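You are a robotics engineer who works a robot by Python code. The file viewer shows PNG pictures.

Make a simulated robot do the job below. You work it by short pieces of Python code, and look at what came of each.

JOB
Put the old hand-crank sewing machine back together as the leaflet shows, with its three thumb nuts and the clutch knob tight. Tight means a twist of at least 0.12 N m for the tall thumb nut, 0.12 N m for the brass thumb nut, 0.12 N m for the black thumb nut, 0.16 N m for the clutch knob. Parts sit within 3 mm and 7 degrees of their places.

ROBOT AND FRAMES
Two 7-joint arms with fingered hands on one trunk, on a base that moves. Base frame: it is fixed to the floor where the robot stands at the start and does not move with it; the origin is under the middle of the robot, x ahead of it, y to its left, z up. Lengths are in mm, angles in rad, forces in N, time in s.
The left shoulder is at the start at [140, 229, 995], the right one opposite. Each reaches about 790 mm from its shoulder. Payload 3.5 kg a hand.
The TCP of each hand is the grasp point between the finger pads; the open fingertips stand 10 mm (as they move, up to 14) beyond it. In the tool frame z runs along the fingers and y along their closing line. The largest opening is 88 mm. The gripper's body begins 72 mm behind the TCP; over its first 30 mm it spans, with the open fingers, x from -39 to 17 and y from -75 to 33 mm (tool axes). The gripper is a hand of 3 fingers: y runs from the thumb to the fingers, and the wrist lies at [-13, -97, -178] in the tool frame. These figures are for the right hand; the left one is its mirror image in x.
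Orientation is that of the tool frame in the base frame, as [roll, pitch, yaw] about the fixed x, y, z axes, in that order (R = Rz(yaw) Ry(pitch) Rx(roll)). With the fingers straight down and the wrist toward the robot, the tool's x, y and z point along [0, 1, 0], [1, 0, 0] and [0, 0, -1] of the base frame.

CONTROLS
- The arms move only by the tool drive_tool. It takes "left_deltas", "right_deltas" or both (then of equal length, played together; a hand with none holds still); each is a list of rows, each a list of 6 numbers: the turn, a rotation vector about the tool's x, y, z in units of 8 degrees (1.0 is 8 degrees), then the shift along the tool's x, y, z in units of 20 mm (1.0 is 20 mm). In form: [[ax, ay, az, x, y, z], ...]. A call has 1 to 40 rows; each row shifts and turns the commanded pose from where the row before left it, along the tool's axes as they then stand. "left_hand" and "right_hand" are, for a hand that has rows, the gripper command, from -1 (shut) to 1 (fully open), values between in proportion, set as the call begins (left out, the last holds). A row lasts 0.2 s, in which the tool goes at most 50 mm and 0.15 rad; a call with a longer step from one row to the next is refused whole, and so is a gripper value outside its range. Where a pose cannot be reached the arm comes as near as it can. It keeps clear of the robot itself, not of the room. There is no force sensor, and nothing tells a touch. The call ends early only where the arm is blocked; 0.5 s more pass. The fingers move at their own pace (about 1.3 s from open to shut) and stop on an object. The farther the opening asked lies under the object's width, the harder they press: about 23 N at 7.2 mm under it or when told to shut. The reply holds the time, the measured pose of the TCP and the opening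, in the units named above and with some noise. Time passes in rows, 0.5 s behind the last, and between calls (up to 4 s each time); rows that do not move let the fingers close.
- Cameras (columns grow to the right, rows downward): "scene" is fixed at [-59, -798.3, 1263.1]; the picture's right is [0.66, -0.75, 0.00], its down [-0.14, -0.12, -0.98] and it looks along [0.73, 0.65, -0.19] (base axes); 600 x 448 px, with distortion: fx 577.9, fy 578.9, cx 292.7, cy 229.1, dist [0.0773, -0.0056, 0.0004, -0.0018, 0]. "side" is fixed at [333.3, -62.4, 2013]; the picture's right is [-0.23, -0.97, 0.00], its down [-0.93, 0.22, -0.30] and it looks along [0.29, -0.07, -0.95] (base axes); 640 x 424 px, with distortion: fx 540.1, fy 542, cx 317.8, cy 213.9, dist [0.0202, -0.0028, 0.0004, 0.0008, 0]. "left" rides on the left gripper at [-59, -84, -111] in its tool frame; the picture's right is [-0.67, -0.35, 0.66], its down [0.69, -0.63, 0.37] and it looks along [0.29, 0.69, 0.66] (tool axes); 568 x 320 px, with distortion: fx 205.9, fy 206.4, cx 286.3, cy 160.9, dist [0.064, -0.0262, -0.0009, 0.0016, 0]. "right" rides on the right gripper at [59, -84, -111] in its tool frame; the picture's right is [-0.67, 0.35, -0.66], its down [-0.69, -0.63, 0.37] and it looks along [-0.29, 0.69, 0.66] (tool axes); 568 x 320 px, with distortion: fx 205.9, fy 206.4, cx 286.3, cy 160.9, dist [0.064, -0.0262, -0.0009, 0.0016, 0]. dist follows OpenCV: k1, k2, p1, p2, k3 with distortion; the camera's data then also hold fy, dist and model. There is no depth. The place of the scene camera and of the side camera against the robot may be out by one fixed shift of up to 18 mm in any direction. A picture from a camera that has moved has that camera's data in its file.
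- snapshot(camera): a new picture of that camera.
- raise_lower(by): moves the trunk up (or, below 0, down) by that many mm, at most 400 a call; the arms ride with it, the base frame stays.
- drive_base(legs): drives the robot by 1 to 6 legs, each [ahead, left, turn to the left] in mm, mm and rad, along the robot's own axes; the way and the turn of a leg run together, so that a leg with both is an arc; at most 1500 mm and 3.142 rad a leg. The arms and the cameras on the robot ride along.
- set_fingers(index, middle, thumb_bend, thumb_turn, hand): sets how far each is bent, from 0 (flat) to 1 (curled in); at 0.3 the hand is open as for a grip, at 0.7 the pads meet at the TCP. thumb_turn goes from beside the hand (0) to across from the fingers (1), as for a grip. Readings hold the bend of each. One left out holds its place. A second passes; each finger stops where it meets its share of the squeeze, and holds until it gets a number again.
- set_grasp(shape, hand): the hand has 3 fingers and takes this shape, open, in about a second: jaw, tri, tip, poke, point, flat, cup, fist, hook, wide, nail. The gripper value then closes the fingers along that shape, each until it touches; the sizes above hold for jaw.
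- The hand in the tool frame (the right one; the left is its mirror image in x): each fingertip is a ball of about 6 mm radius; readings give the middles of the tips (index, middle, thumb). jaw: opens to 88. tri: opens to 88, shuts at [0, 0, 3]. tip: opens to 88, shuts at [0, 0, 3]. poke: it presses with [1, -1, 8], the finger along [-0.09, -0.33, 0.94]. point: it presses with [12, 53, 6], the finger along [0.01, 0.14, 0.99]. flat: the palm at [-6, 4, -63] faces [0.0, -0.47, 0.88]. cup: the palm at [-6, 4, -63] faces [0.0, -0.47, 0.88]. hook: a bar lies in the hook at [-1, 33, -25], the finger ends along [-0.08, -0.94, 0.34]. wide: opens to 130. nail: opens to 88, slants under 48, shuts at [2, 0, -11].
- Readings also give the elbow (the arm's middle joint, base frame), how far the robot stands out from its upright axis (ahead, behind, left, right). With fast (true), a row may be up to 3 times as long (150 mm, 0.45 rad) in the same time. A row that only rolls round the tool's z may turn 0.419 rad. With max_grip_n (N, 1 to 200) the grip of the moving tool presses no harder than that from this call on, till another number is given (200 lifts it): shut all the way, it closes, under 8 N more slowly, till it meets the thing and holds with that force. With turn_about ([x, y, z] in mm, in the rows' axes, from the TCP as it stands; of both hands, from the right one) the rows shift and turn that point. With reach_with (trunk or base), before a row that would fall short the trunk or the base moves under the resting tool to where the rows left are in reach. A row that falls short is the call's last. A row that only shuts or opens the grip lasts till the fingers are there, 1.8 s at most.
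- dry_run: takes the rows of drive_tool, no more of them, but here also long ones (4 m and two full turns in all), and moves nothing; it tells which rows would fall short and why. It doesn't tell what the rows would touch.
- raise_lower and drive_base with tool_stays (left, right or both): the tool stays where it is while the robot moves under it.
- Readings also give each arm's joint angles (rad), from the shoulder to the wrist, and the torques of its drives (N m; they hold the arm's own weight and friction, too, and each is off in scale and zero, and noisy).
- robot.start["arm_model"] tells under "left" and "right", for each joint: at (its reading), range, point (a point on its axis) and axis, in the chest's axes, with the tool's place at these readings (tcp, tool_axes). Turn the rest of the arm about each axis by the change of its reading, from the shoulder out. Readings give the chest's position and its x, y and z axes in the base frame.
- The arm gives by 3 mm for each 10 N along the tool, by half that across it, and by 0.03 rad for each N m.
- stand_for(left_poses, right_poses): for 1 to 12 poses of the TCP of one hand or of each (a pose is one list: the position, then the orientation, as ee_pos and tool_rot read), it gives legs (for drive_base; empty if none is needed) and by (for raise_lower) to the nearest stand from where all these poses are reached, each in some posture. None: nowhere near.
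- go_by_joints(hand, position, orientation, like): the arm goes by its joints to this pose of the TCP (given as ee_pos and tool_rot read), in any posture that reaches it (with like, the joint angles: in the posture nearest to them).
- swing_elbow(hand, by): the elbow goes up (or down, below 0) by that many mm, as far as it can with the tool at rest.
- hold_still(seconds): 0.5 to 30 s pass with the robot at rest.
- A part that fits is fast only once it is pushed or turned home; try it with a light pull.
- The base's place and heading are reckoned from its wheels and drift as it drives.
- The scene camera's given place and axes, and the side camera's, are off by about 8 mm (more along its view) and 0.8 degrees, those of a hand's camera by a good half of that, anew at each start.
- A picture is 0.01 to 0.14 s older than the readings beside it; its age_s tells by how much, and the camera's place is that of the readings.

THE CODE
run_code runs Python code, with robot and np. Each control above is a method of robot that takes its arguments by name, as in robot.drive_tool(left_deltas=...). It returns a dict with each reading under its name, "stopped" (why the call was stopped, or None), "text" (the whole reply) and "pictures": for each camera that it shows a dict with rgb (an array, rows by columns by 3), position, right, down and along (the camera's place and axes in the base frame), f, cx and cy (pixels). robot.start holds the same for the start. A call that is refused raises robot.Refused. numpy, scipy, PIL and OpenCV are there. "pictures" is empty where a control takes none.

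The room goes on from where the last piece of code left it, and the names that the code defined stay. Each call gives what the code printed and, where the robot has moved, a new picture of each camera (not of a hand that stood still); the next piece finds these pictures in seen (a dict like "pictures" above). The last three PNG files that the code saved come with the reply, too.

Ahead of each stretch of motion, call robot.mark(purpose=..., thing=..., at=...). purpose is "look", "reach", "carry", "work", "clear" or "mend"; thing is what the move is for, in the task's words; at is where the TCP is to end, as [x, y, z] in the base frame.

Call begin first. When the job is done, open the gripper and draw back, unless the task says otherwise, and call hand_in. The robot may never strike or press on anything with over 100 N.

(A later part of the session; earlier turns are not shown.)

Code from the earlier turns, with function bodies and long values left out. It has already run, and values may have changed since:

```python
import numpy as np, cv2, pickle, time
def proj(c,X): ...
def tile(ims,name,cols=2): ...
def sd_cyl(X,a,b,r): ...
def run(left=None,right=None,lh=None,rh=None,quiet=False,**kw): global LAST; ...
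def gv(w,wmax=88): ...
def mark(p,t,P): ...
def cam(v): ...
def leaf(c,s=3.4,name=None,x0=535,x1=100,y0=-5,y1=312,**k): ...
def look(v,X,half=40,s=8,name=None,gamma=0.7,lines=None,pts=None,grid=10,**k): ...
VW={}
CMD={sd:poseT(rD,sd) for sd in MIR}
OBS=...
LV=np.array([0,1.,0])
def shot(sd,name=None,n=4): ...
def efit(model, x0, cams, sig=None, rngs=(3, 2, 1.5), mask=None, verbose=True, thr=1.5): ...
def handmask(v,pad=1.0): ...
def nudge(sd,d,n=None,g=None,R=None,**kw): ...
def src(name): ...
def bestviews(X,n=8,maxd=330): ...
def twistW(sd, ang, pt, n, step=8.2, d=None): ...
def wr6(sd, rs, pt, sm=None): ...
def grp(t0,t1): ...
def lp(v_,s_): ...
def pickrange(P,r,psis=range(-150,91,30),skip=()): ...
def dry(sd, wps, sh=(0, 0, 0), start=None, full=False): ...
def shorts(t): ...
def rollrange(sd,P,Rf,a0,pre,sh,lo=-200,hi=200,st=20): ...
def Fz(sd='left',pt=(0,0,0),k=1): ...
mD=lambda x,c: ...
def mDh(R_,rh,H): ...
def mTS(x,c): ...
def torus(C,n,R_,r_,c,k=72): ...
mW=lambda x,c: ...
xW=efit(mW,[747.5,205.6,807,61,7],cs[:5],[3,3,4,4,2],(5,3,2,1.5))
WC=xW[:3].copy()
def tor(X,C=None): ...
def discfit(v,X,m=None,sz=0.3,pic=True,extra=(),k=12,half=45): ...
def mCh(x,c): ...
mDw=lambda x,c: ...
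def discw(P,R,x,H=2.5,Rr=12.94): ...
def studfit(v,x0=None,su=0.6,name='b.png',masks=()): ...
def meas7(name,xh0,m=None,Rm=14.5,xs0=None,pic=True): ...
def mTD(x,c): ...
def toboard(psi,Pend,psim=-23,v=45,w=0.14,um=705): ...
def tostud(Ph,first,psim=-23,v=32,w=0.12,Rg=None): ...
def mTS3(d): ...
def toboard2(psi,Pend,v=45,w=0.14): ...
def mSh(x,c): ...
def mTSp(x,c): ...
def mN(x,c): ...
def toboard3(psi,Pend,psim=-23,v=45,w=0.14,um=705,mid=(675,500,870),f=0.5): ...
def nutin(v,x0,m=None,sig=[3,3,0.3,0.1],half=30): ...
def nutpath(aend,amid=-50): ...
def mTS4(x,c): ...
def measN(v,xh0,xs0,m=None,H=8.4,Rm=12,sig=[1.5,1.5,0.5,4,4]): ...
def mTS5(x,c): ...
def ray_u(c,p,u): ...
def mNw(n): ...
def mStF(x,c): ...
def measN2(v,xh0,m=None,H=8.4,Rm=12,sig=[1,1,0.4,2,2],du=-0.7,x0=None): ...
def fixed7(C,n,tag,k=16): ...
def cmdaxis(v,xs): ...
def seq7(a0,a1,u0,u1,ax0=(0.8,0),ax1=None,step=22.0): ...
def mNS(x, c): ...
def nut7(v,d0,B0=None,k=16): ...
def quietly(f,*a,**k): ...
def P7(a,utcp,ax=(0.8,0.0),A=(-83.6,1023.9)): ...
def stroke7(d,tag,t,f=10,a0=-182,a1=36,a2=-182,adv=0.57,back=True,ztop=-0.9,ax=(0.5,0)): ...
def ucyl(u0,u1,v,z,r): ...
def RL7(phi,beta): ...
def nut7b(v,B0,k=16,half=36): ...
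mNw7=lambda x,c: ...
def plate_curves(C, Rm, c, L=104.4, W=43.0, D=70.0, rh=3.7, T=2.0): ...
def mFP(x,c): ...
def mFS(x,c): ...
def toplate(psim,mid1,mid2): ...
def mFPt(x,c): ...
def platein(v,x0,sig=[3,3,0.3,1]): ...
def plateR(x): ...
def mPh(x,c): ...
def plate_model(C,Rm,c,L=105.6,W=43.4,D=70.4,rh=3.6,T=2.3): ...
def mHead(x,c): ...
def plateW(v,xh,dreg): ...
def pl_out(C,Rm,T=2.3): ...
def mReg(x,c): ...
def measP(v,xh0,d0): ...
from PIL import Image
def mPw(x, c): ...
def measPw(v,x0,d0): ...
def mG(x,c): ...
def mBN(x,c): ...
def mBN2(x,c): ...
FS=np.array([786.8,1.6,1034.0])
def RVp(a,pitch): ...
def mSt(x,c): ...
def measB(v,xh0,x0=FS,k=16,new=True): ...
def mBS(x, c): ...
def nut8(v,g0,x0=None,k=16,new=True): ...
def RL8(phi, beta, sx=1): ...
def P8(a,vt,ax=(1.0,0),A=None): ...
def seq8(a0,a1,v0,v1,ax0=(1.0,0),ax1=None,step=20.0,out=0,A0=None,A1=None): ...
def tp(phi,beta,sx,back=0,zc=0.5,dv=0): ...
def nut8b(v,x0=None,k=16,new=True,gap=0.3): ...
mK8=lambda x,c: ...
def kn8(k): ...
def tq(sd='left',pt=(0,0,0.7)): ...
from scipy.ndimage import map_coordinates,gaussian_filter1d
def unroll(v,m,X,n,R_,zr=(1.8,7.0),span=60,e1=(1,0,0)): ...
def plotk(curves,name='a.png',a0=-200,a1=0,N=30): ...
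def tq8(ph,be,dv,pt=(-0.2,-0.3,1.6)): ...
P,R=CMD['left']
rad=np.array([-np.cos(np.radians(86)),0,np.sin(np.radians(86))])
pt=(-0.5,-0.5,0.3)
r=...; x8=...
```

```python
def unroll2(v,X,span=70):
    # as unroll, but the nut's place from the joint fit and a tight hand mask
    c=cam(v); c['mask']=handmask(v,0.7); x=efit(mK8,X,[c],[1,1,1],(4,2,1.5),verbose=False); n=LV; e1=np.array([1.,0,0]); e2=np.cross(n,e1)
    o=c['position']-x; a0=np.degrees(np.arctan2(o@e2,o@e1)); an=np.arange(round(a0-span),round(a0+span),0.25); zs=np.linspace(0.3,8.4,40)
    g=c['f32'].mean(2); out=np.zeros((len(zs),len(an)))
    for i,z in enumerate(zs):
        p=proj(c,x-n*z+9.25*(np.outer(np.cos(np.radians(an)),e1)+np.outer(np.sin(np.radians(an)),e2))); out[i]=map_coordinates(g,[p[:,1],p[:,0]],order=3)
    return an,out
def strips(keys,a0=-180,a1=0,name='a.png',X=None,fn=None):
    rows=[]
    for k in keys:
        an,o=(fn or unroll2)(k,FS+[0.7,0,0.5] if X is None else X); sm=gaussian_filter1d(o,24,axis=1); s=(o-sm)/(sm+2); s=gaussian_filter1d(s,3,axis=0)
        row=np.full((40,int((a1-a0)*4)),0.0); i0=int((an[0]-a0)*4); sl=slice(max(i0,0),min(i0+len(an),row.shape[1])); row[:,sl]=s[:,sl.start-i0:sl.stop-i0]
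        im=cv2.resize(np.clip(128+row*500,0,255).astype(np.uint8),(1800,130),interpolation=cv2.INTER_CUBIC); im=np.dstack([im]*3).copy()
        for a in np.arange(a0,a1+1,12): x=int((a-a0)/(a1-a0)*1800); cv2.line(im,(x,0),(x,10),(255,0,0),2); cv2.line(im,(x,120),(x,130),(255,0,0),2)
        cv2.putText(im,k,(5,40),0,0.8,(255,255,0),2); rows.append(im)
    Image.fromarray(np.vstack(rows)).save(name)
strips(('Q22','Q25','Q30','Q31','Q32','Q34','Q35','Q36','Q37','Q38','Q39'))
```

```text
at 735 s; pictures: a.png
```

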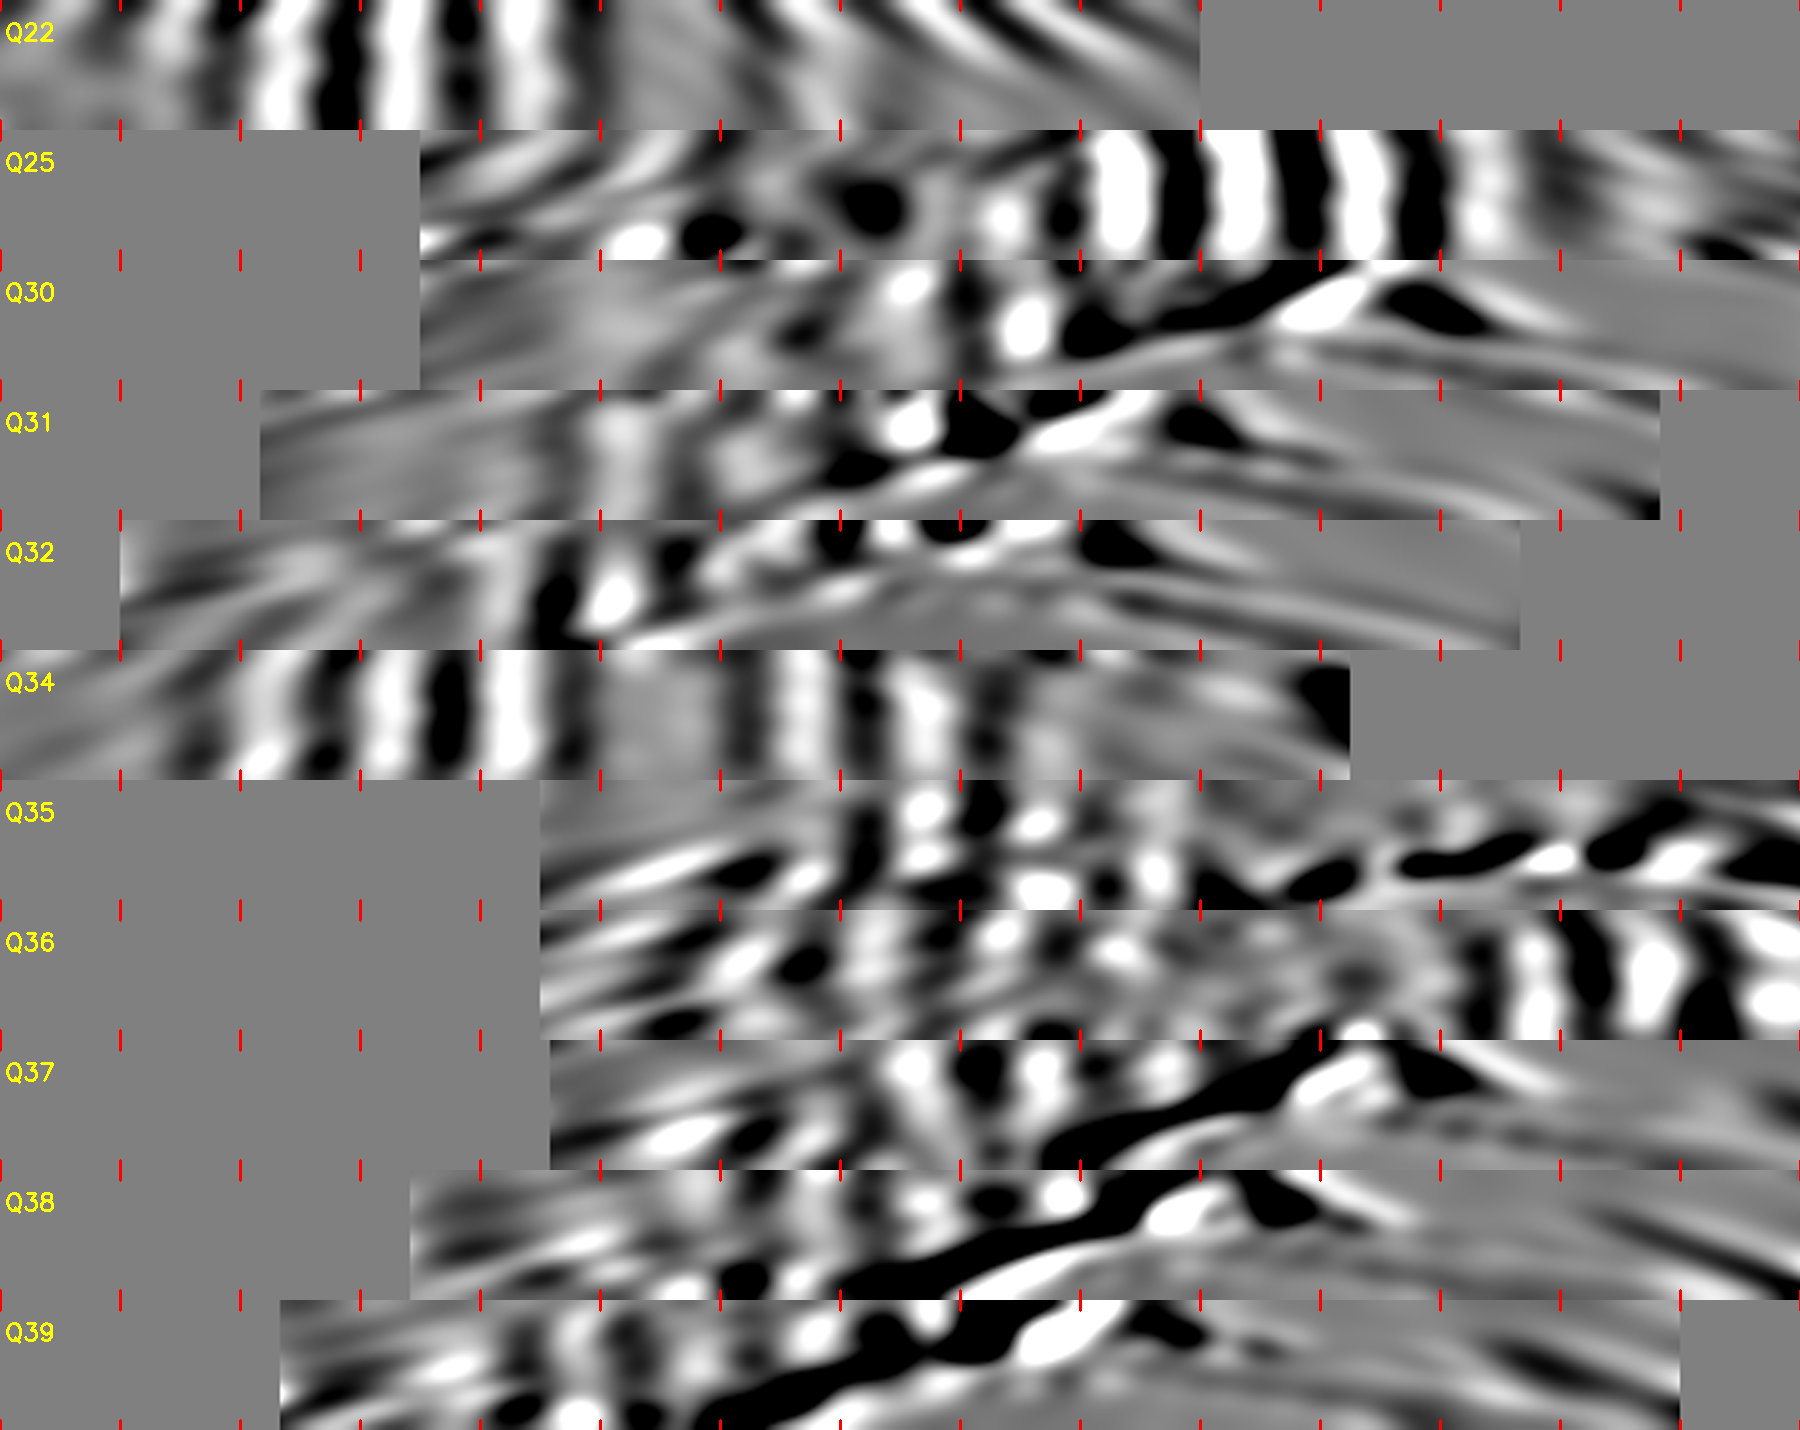

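```python
r=twistW('left',6,(-1.5,-1.0,0),(0,-1,0)); x8,t8=nut8b('Q40',x8[:3],k=48); print(r['left_width'],r['left_bend'],Fz(),r['left_joint torques'][4:])
shot('left','Q40b',48)
strips(('Q37','Q38','Q39','Q40','Q40b'),name='b.png')
```

```text
NOTE ["left joints allow a turn about the tool's z of: [2.443, -1.92]"]
Q40 ee-cmd [-7.   2.7  0.8] cam-cmd [-5.   3.  -0.4] rot [ 0.35  0.48 -0.3 ]
fit [ 787.61    4.21 1035.7     8.86] +- [0.07 0.25 0.4  0.2 ] n 167 med px 0.13
ball centre over plate 4.63 axis point (6.7 high) in tool [-2.24 -1.74  1.64] [[-0.8, 12.9, 3.3], [7.3, -2.2, -49.3], [-1.8, -12.6, 2.3]]
9.9 [0.63, 1.0, 0.63, 1.0] [-5.8  5.8 -1.3] [-0.91, -1.67, -0.23]
Q40b ee-cmd [-7.   2.7  0.8] cam-cmd [-5.   3.  -0.4] rot [ 0.35  0.48 -0.3 ]
at 736 s; pictures: scene, left, side, a.png, b.png
```

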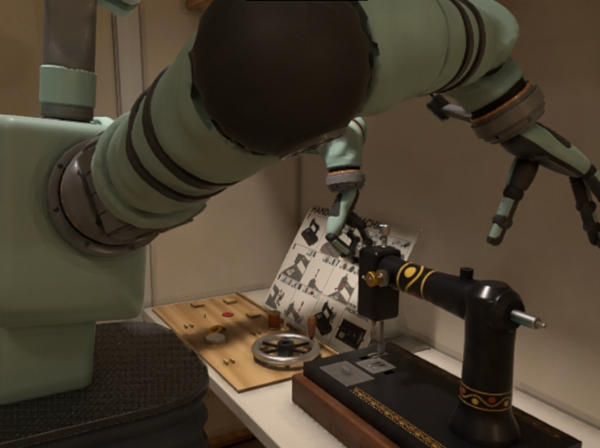

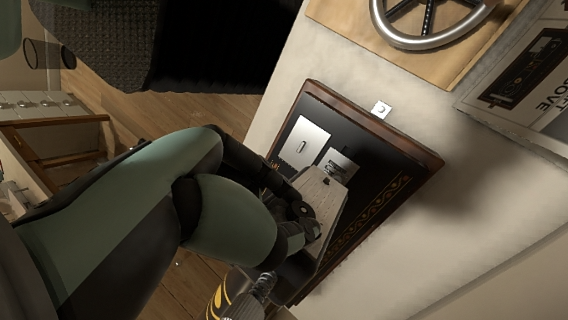

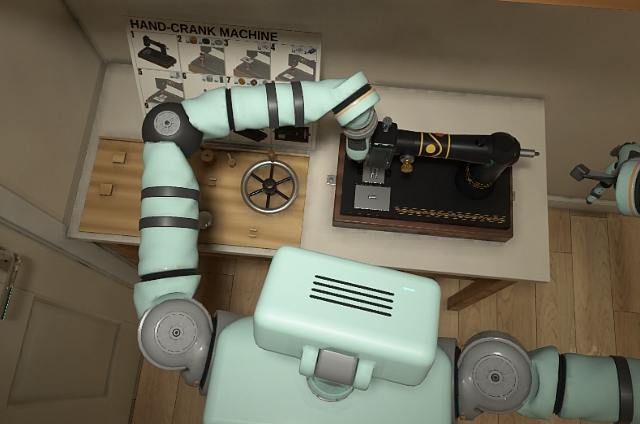

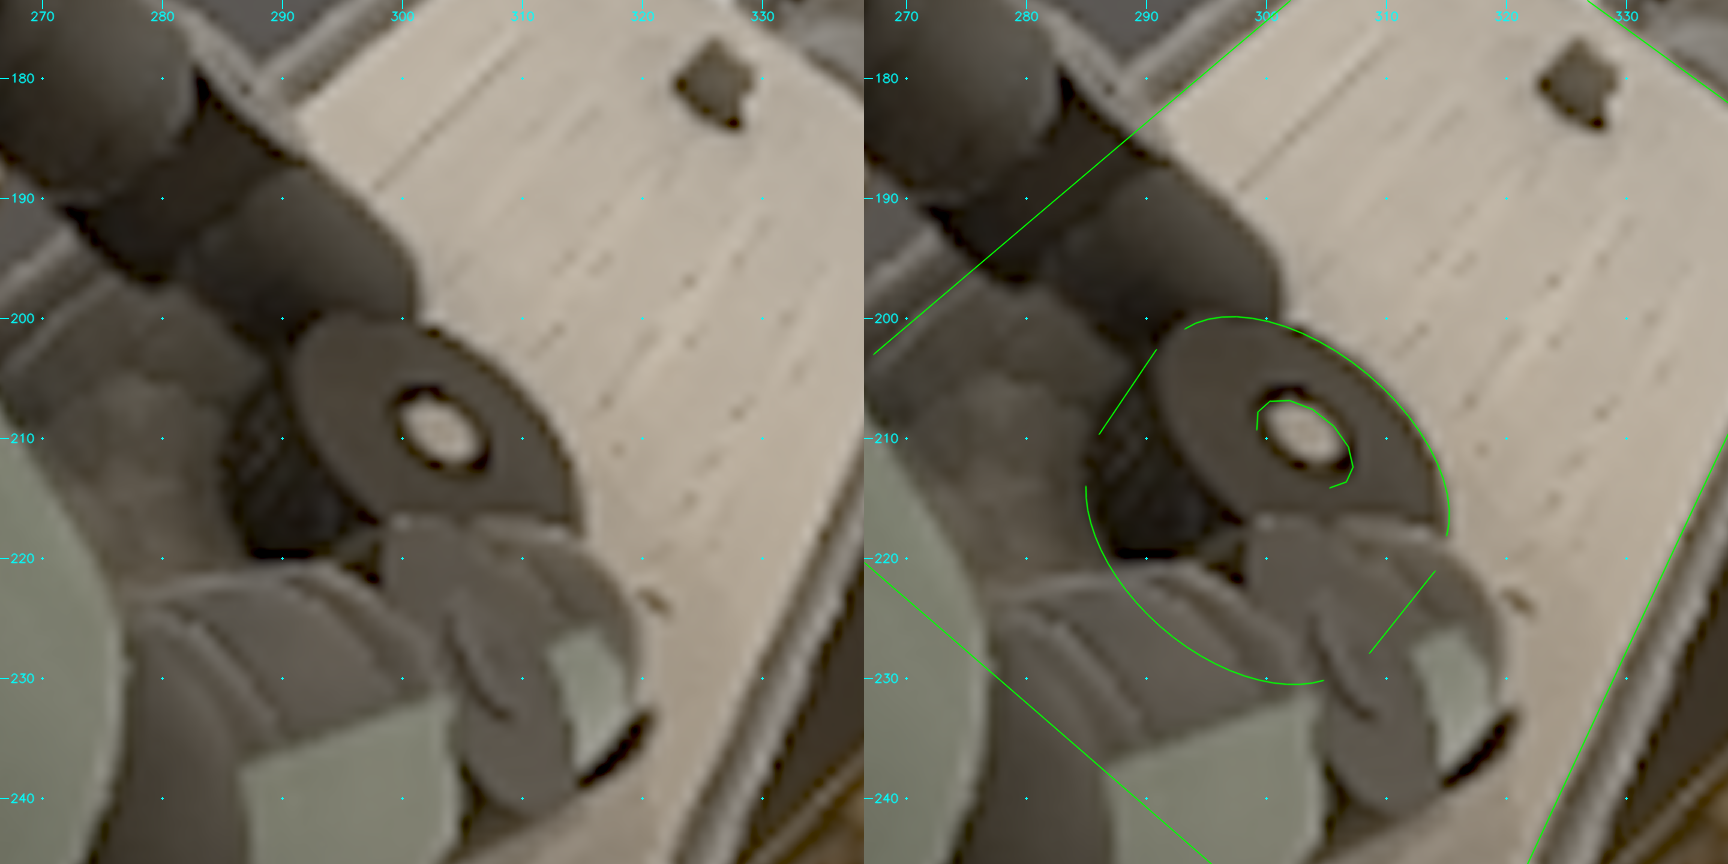

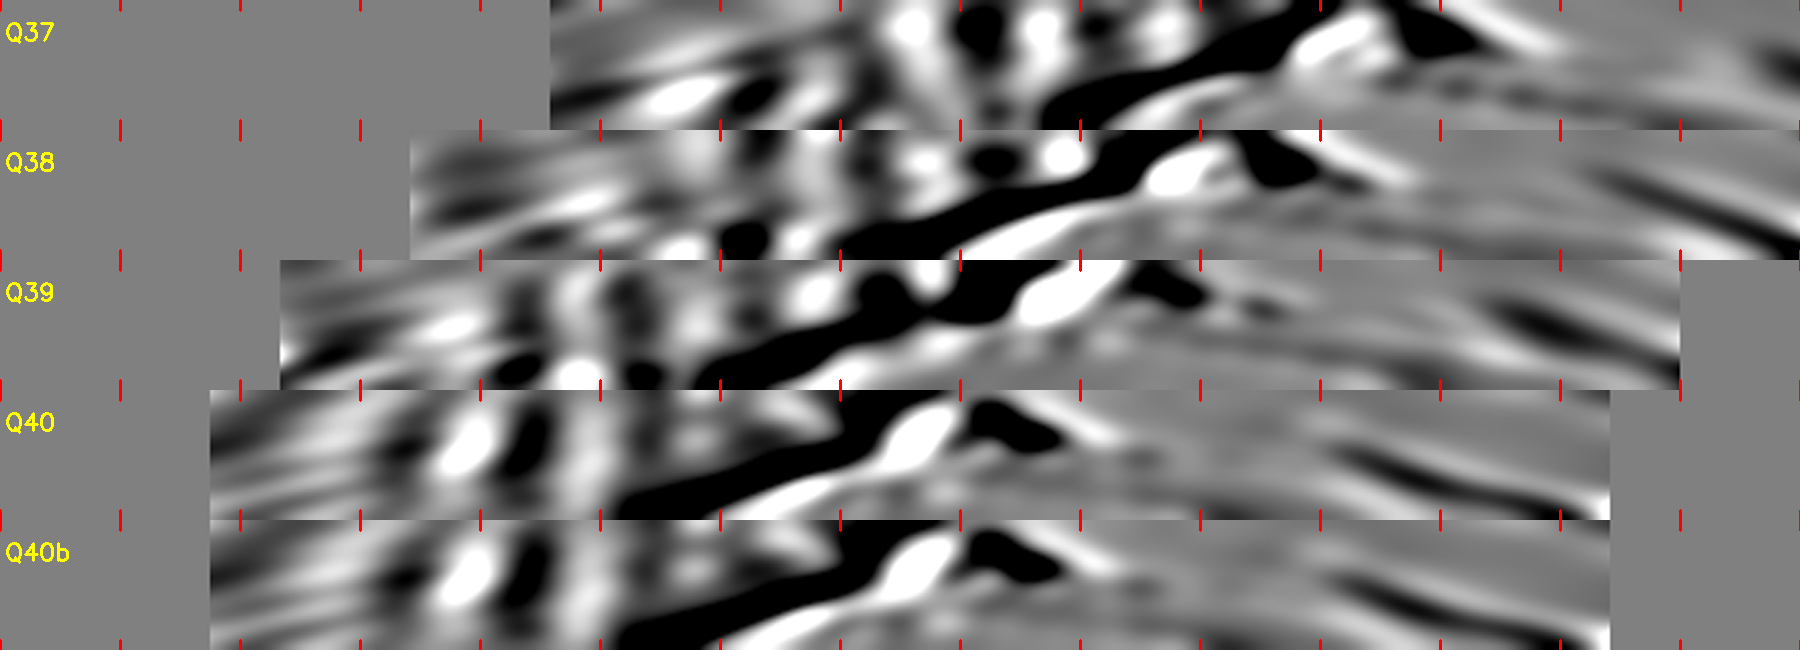

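```python
P,R=CMD['left']; mark('clear','black thumb nut',P+[0,40,20])
r=run(left=[(P+[0,2.5,0],R),(P+[0,3.5,0],R),(P+[0,10,0]-R[:,2]*4,R),(P+[0,22,0]-R[:,2]*12,R)],lh=gv(40),max_grip_n=30); print(Fz(),r['left_fingertips'])
x8,t8=nut8('Q41',8.5,FS,k=32)
OBS['blnut']=(lambda X:sd_cyl(X,[786.8,-8,1034],[786.8,0.8,1034],9.6)); OBS.pop('fstud',None)
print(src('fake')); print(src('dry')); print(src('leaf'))
```

```text
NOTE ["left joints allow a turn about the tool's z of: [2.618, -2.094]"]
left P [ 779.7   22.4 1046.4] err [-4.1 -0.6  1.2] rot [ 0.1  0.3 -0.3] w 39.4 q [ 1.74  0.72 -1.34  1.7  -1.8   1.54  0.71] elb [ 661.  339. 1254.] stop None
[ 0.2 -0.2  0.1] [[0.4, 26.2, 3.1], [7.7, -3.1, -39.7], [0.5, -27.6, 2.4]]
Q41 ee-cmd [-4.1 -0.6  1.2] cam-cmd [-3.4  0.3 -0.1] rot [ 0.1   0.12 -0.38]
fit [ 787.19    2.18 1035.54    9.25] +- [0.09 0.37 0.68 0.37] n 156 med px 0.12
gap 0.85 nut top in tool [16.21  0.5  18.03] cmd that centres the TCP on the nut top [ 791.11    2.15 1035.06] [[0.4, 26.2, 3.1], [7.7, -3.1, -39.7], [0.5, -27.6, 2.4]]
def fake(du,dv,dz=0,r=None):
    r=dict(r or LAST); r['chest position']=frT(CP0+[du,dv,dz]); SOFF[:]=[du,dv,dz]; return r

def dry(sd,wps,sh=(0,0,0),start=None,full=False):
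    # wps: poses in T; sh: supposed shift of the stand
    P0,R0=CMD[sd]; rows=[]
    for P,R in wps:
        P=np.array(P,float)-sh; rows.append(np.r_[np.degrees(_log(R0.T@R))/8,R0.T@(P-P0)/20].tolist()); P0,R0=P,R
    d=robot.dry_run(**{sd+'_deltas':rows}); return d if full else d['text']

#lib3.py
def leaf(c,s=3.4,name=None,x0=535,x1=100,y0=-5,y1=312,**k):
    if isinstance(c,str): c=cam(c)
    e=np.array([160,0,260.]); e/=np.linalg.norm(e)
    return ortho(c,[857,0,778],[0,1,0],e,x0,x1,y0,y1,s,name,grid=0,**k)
at 737 s; pictures: scene, left, side, a.png
```

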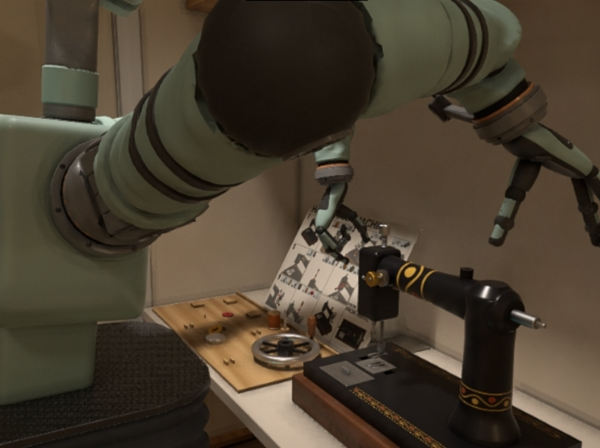

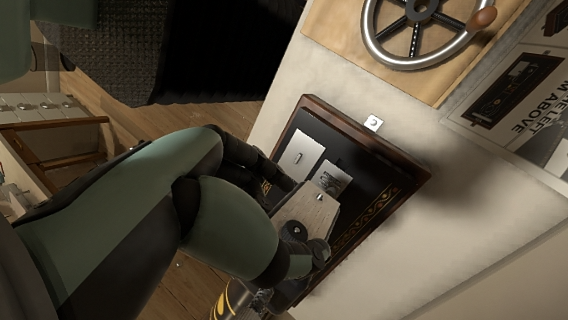

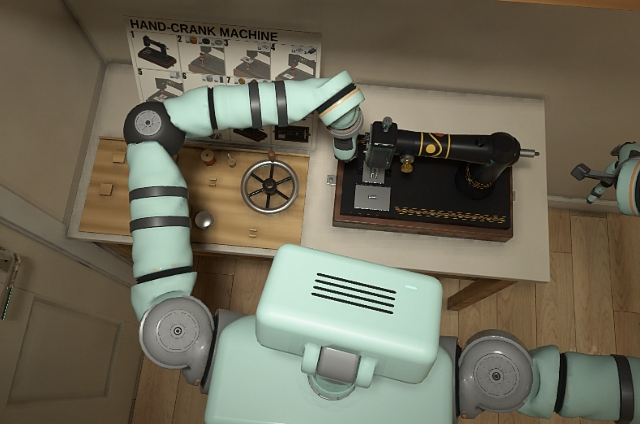

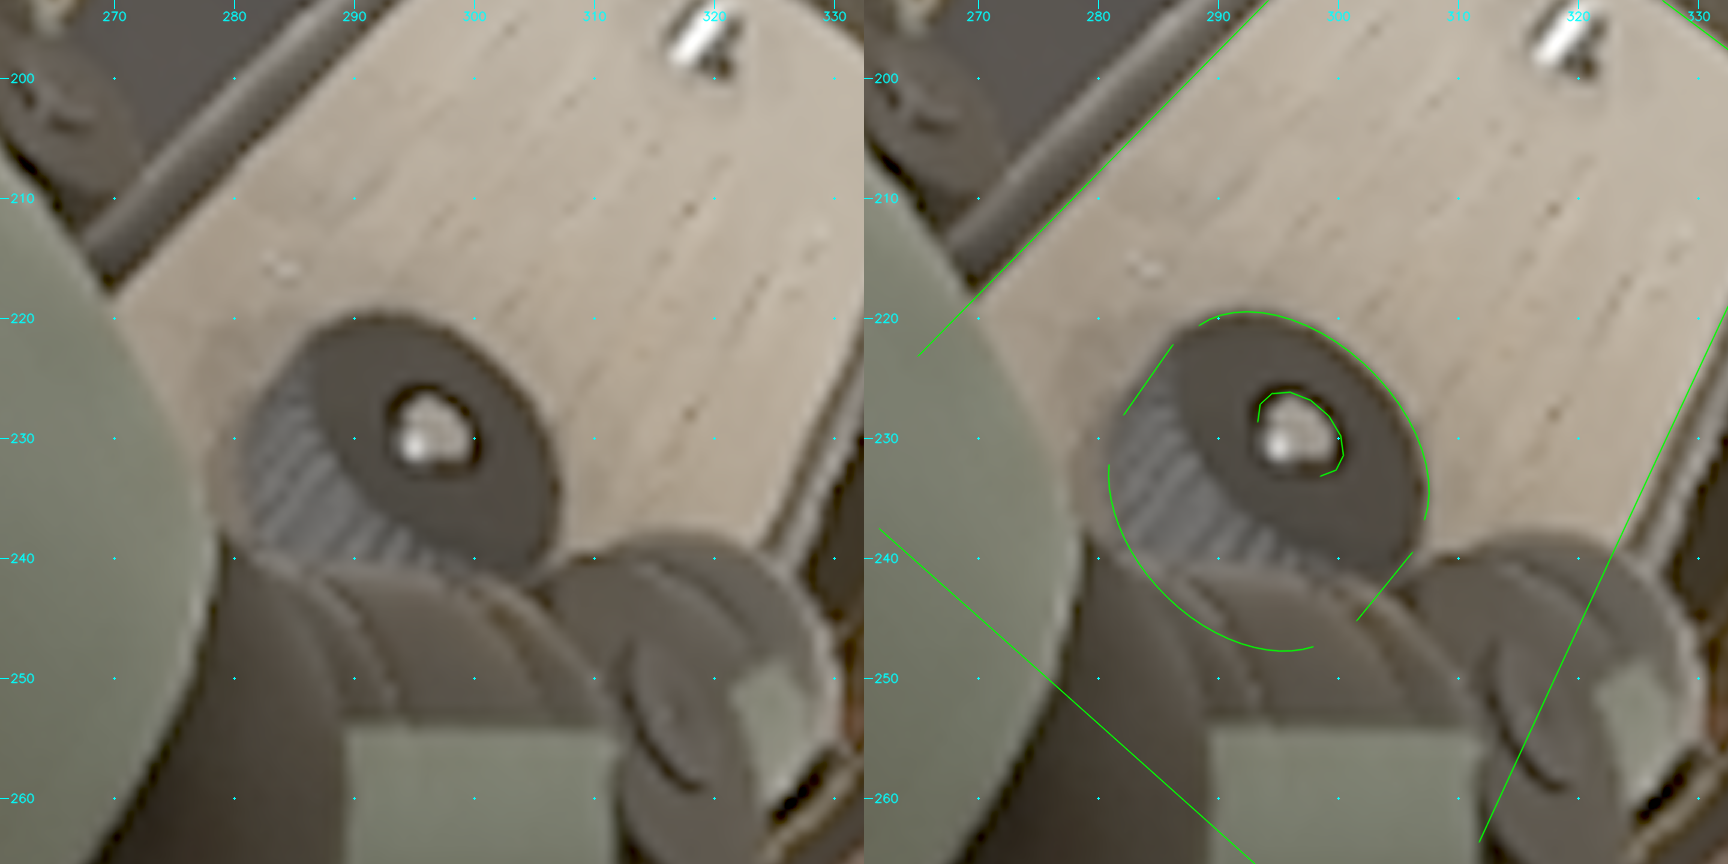

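```python
e=np.array([160,0,260.]); e/=np.linalg.norm(e)
for nm,(vv,h) in dict(p9=(478,45),p10=(372,45),p11=(266,45),p12=(160,45)).items():
    X=np.array([857,vv,778])+e*h; print(nm,bestviews(X,6,420))
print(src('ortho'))
```

```text
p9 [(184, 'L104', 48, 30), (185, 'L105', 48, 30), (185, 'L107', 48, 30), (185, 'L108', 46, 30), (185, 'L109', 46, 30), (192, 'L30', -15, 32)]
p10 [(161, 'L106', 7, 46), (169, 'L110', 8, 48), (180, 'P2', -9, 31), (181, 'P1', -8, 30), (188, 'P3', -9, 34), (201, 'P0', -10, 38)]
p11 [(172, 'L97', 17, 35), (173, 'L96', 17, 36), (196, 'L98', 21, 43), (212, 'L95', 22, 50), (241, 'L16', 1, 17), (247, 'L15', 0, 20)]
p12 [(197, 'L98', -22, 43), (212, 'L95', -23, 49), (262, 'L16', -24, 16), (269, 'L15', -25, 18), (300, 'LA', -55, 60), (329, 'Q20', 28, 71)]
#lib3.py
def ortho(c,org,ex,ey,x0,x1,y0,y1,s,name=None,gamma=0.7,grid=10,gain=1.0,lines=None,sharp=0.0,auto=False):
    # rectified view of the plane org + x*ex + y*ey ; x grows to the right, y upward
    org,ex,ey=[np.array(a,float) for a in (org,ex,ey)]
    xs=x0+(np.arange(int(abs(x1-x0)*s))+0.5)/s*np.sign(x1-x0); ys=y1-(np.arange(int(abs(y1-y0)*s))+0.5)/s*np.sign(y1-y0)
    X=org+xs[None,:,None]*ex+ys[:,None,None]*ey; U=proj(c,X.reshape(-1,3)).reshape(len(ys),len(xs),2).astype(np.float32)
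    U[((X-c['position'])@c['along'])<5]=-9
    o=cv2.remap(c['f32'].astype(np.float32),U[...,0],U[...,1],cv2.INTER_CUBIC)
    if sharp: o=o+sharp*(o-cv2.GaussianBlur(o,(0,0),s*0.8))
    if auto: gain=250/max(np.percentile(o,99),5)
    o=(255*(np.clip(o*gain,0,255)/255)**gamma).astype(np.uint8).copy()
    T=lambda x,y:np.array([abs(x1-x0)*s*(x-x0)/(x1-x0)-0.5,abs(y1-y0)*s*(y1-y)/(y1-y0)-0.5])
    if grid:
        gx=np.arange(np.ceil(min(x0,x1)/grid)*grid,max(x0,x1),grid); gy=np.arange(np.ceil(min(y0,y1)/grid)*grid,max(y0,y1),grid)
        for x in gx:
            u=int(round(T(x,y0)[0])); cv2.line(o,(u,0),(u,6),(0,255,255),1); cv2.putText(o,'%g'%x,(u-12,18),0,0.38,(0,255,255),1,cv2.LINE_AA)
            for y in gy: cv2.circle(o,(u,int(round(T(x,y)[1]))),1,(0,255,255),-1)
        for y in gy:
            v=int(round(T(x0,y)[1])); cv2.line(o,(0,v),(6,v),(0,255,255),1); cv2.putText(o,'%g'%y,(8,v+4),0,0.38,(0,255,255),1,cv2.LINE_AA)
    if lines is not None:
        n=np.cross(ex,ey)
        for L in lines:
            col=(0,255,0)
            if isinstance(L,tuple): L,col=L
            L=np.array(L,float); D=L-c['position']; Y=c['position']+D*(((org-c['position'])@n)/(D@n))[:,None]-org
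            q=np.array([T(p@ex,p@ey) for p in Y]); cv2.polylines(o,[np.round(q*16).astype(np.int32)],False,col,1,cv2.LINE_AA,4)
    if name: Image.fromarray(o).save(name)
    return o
at 737 s; pictures: none, as the robot has not moved
```

```python
a=[leaf(k,s=7.5,x0=535,x1=415,y0=-5,y1=100,auto=True) for k in ('L105','L30')]+[leaf(k,s=7.5,x0=430,x1=310,y0=-5,y1=100,auto=True) for k in ('L106','P2')]
tile(a,'a.png',2)
a=[leaf(k,s=7.5,x0=325,x1=205,y0=-5,y1=100,auto=True) for k in ('L96','L16')]+[leaf(k,s=7.5,x0=220,x1=100,y0=-5,y1=100,auto=True) for k in ('L98','L16')]
tile(a,'b.png',2)
```

```text
at 737 s; pictures: a.png, b.png
```

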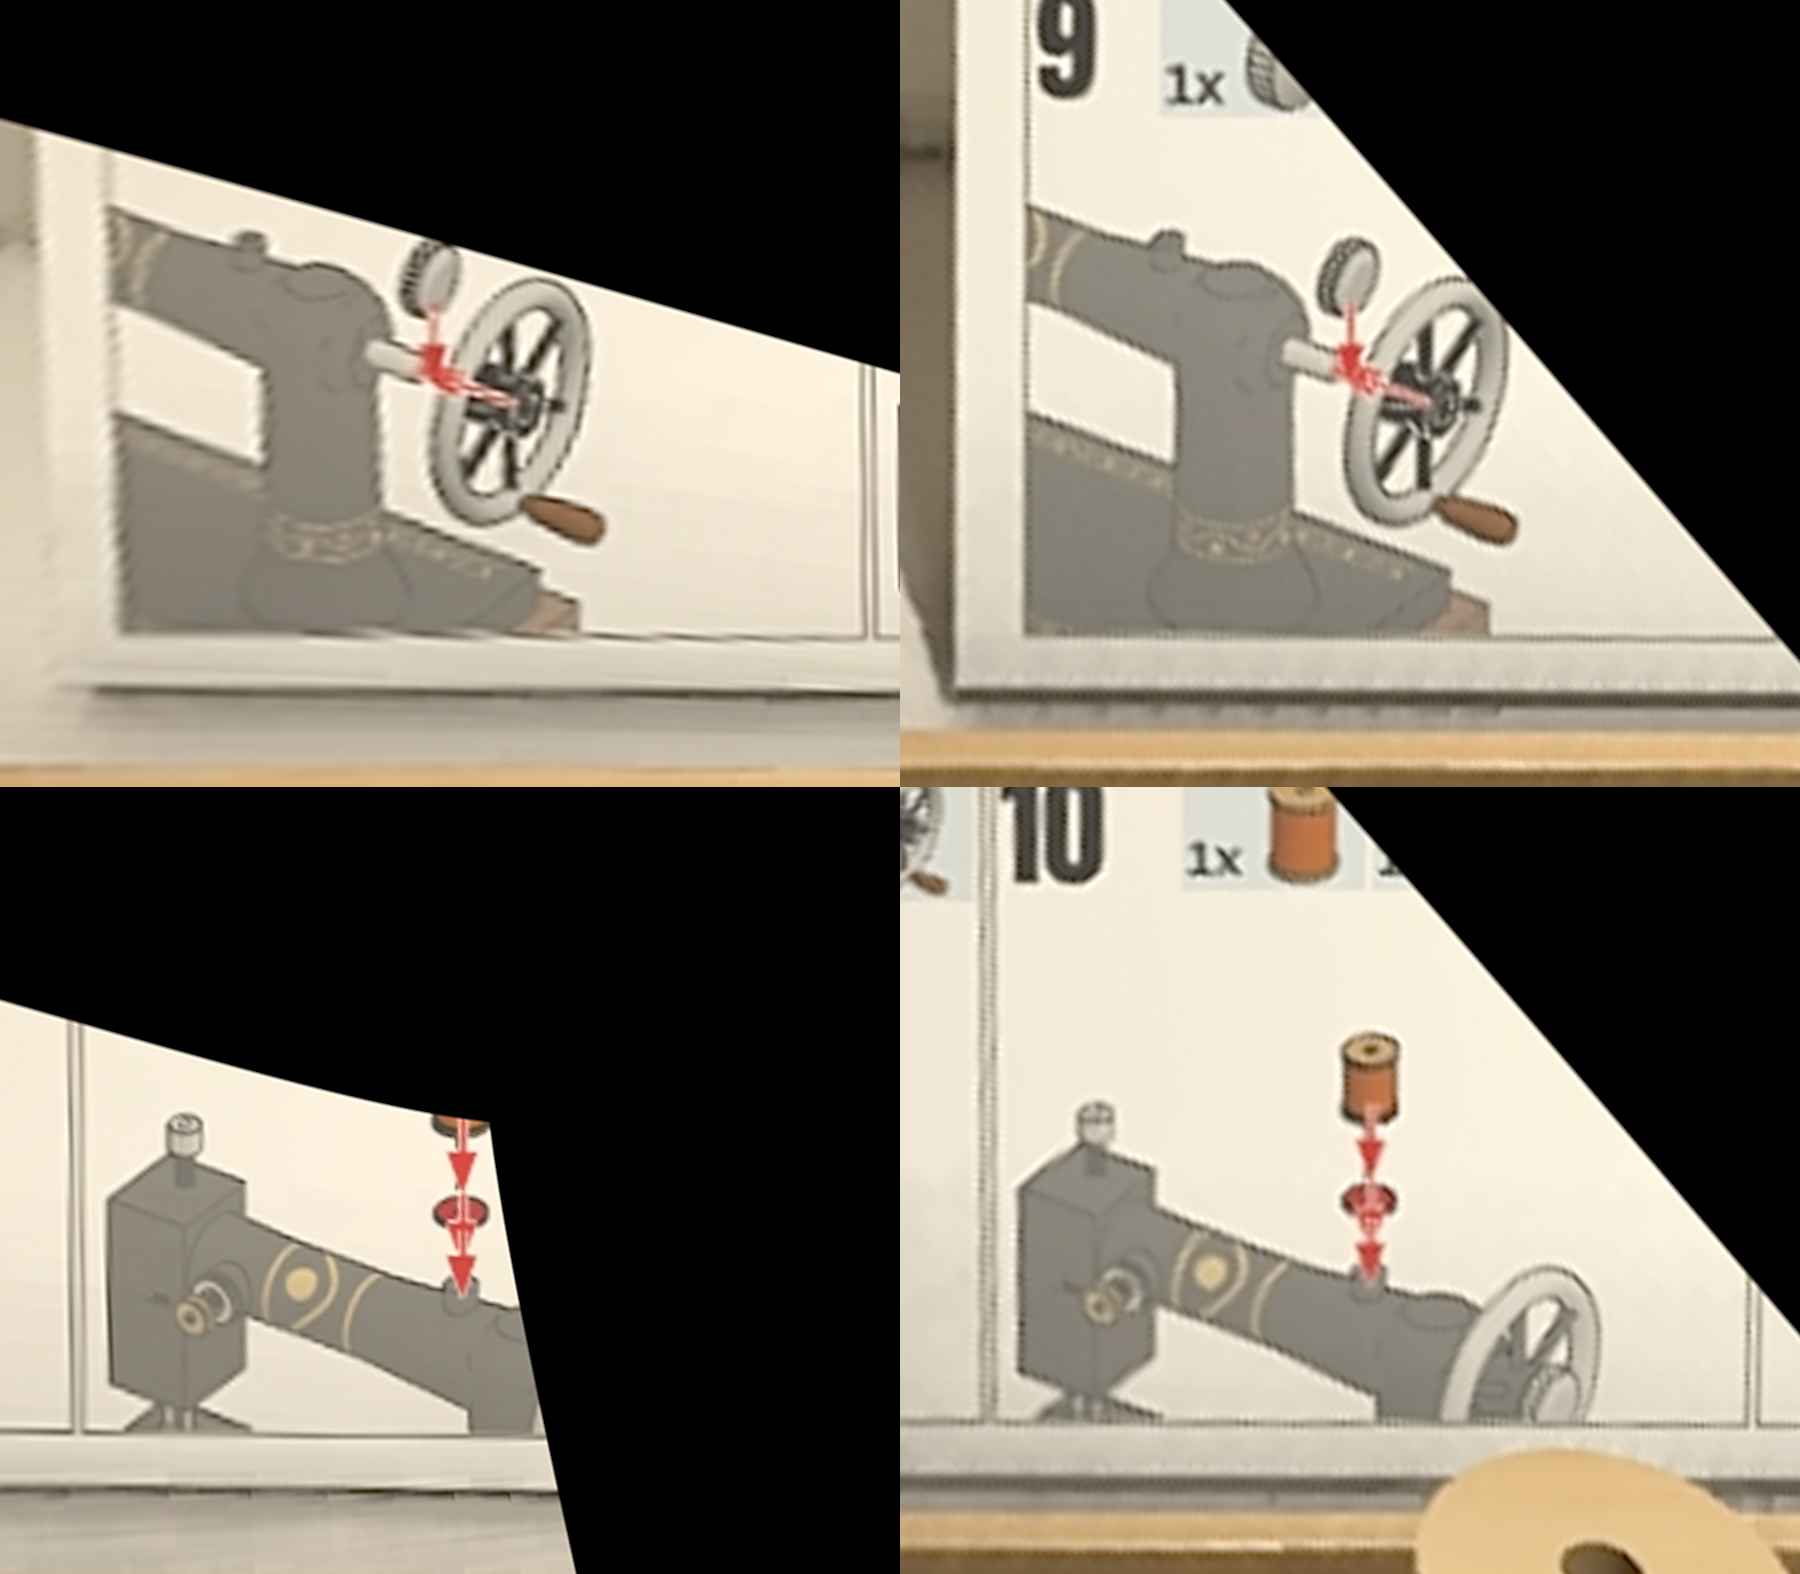

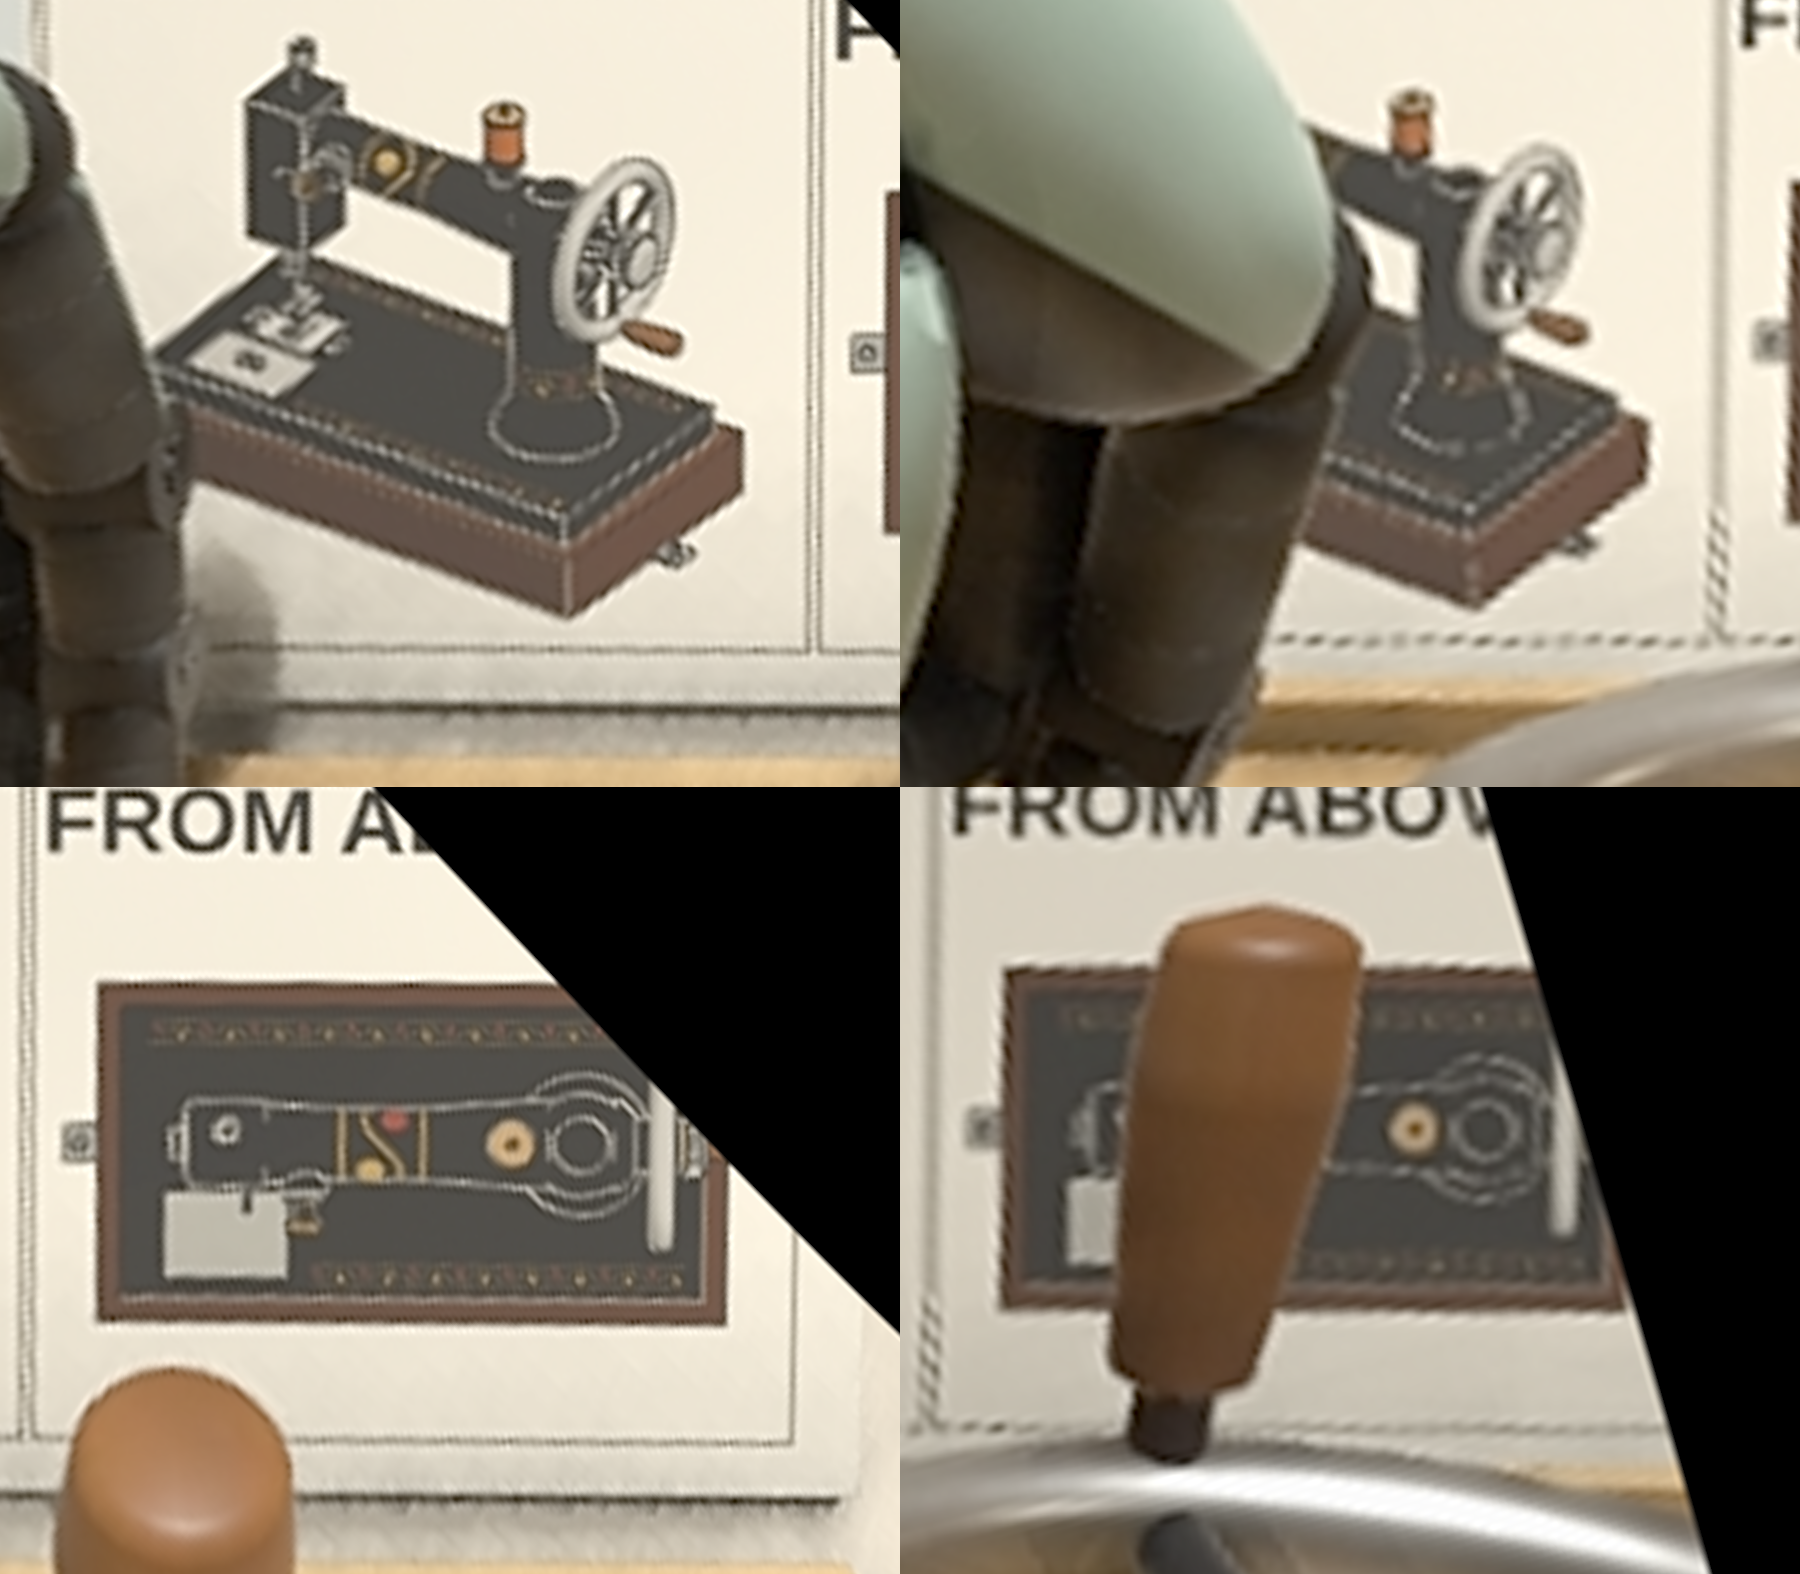

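```python
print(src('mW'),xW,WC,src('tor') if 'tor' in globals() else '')
print(bestviews(WC+[0,0,11],10,330)); SHT=np.array([786.2,-343,1025.5]); print(bestviews(SHT,8,500))
shot('right','R5',32)
ks=[k[1] for k in bestviews(WC+[0,0,11],10,330)]
tile([look(cam(k),WC+[0,0,5],75,6,None,0.6) for k in ('Q0','Q2','Q41',ks[0])],'a.png',2)
tile([look(cam(k),SHT+[0,18,0],45,10,None,0.6) for k in ('R3','R4','R5')],'b.png',2)
```

```text
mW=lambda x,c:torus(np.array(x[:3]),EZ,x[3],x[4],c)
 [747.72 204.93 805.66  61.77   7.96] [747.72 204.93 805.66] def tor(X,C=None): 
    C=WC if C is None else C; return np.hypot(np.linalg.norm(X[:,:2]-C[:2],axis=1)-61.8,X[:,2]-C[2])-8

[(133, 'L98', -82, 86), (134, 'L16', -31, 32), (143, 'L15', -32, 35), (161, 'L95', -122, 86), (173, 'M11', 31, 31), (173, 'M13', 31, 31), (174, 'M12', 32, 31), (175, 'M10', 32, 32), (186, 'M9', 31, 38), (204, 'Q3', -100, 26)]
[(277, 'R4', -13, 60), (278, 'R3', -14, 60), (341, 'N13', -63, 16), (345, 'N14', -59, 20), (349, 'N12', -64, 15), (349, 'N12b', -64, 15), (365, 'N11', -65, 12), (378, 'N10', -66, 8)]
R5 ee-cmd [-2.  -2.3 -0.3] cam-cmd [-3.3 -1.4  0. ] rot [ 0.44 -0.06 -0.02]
at 737 s; pictures: a.png, b.png
```

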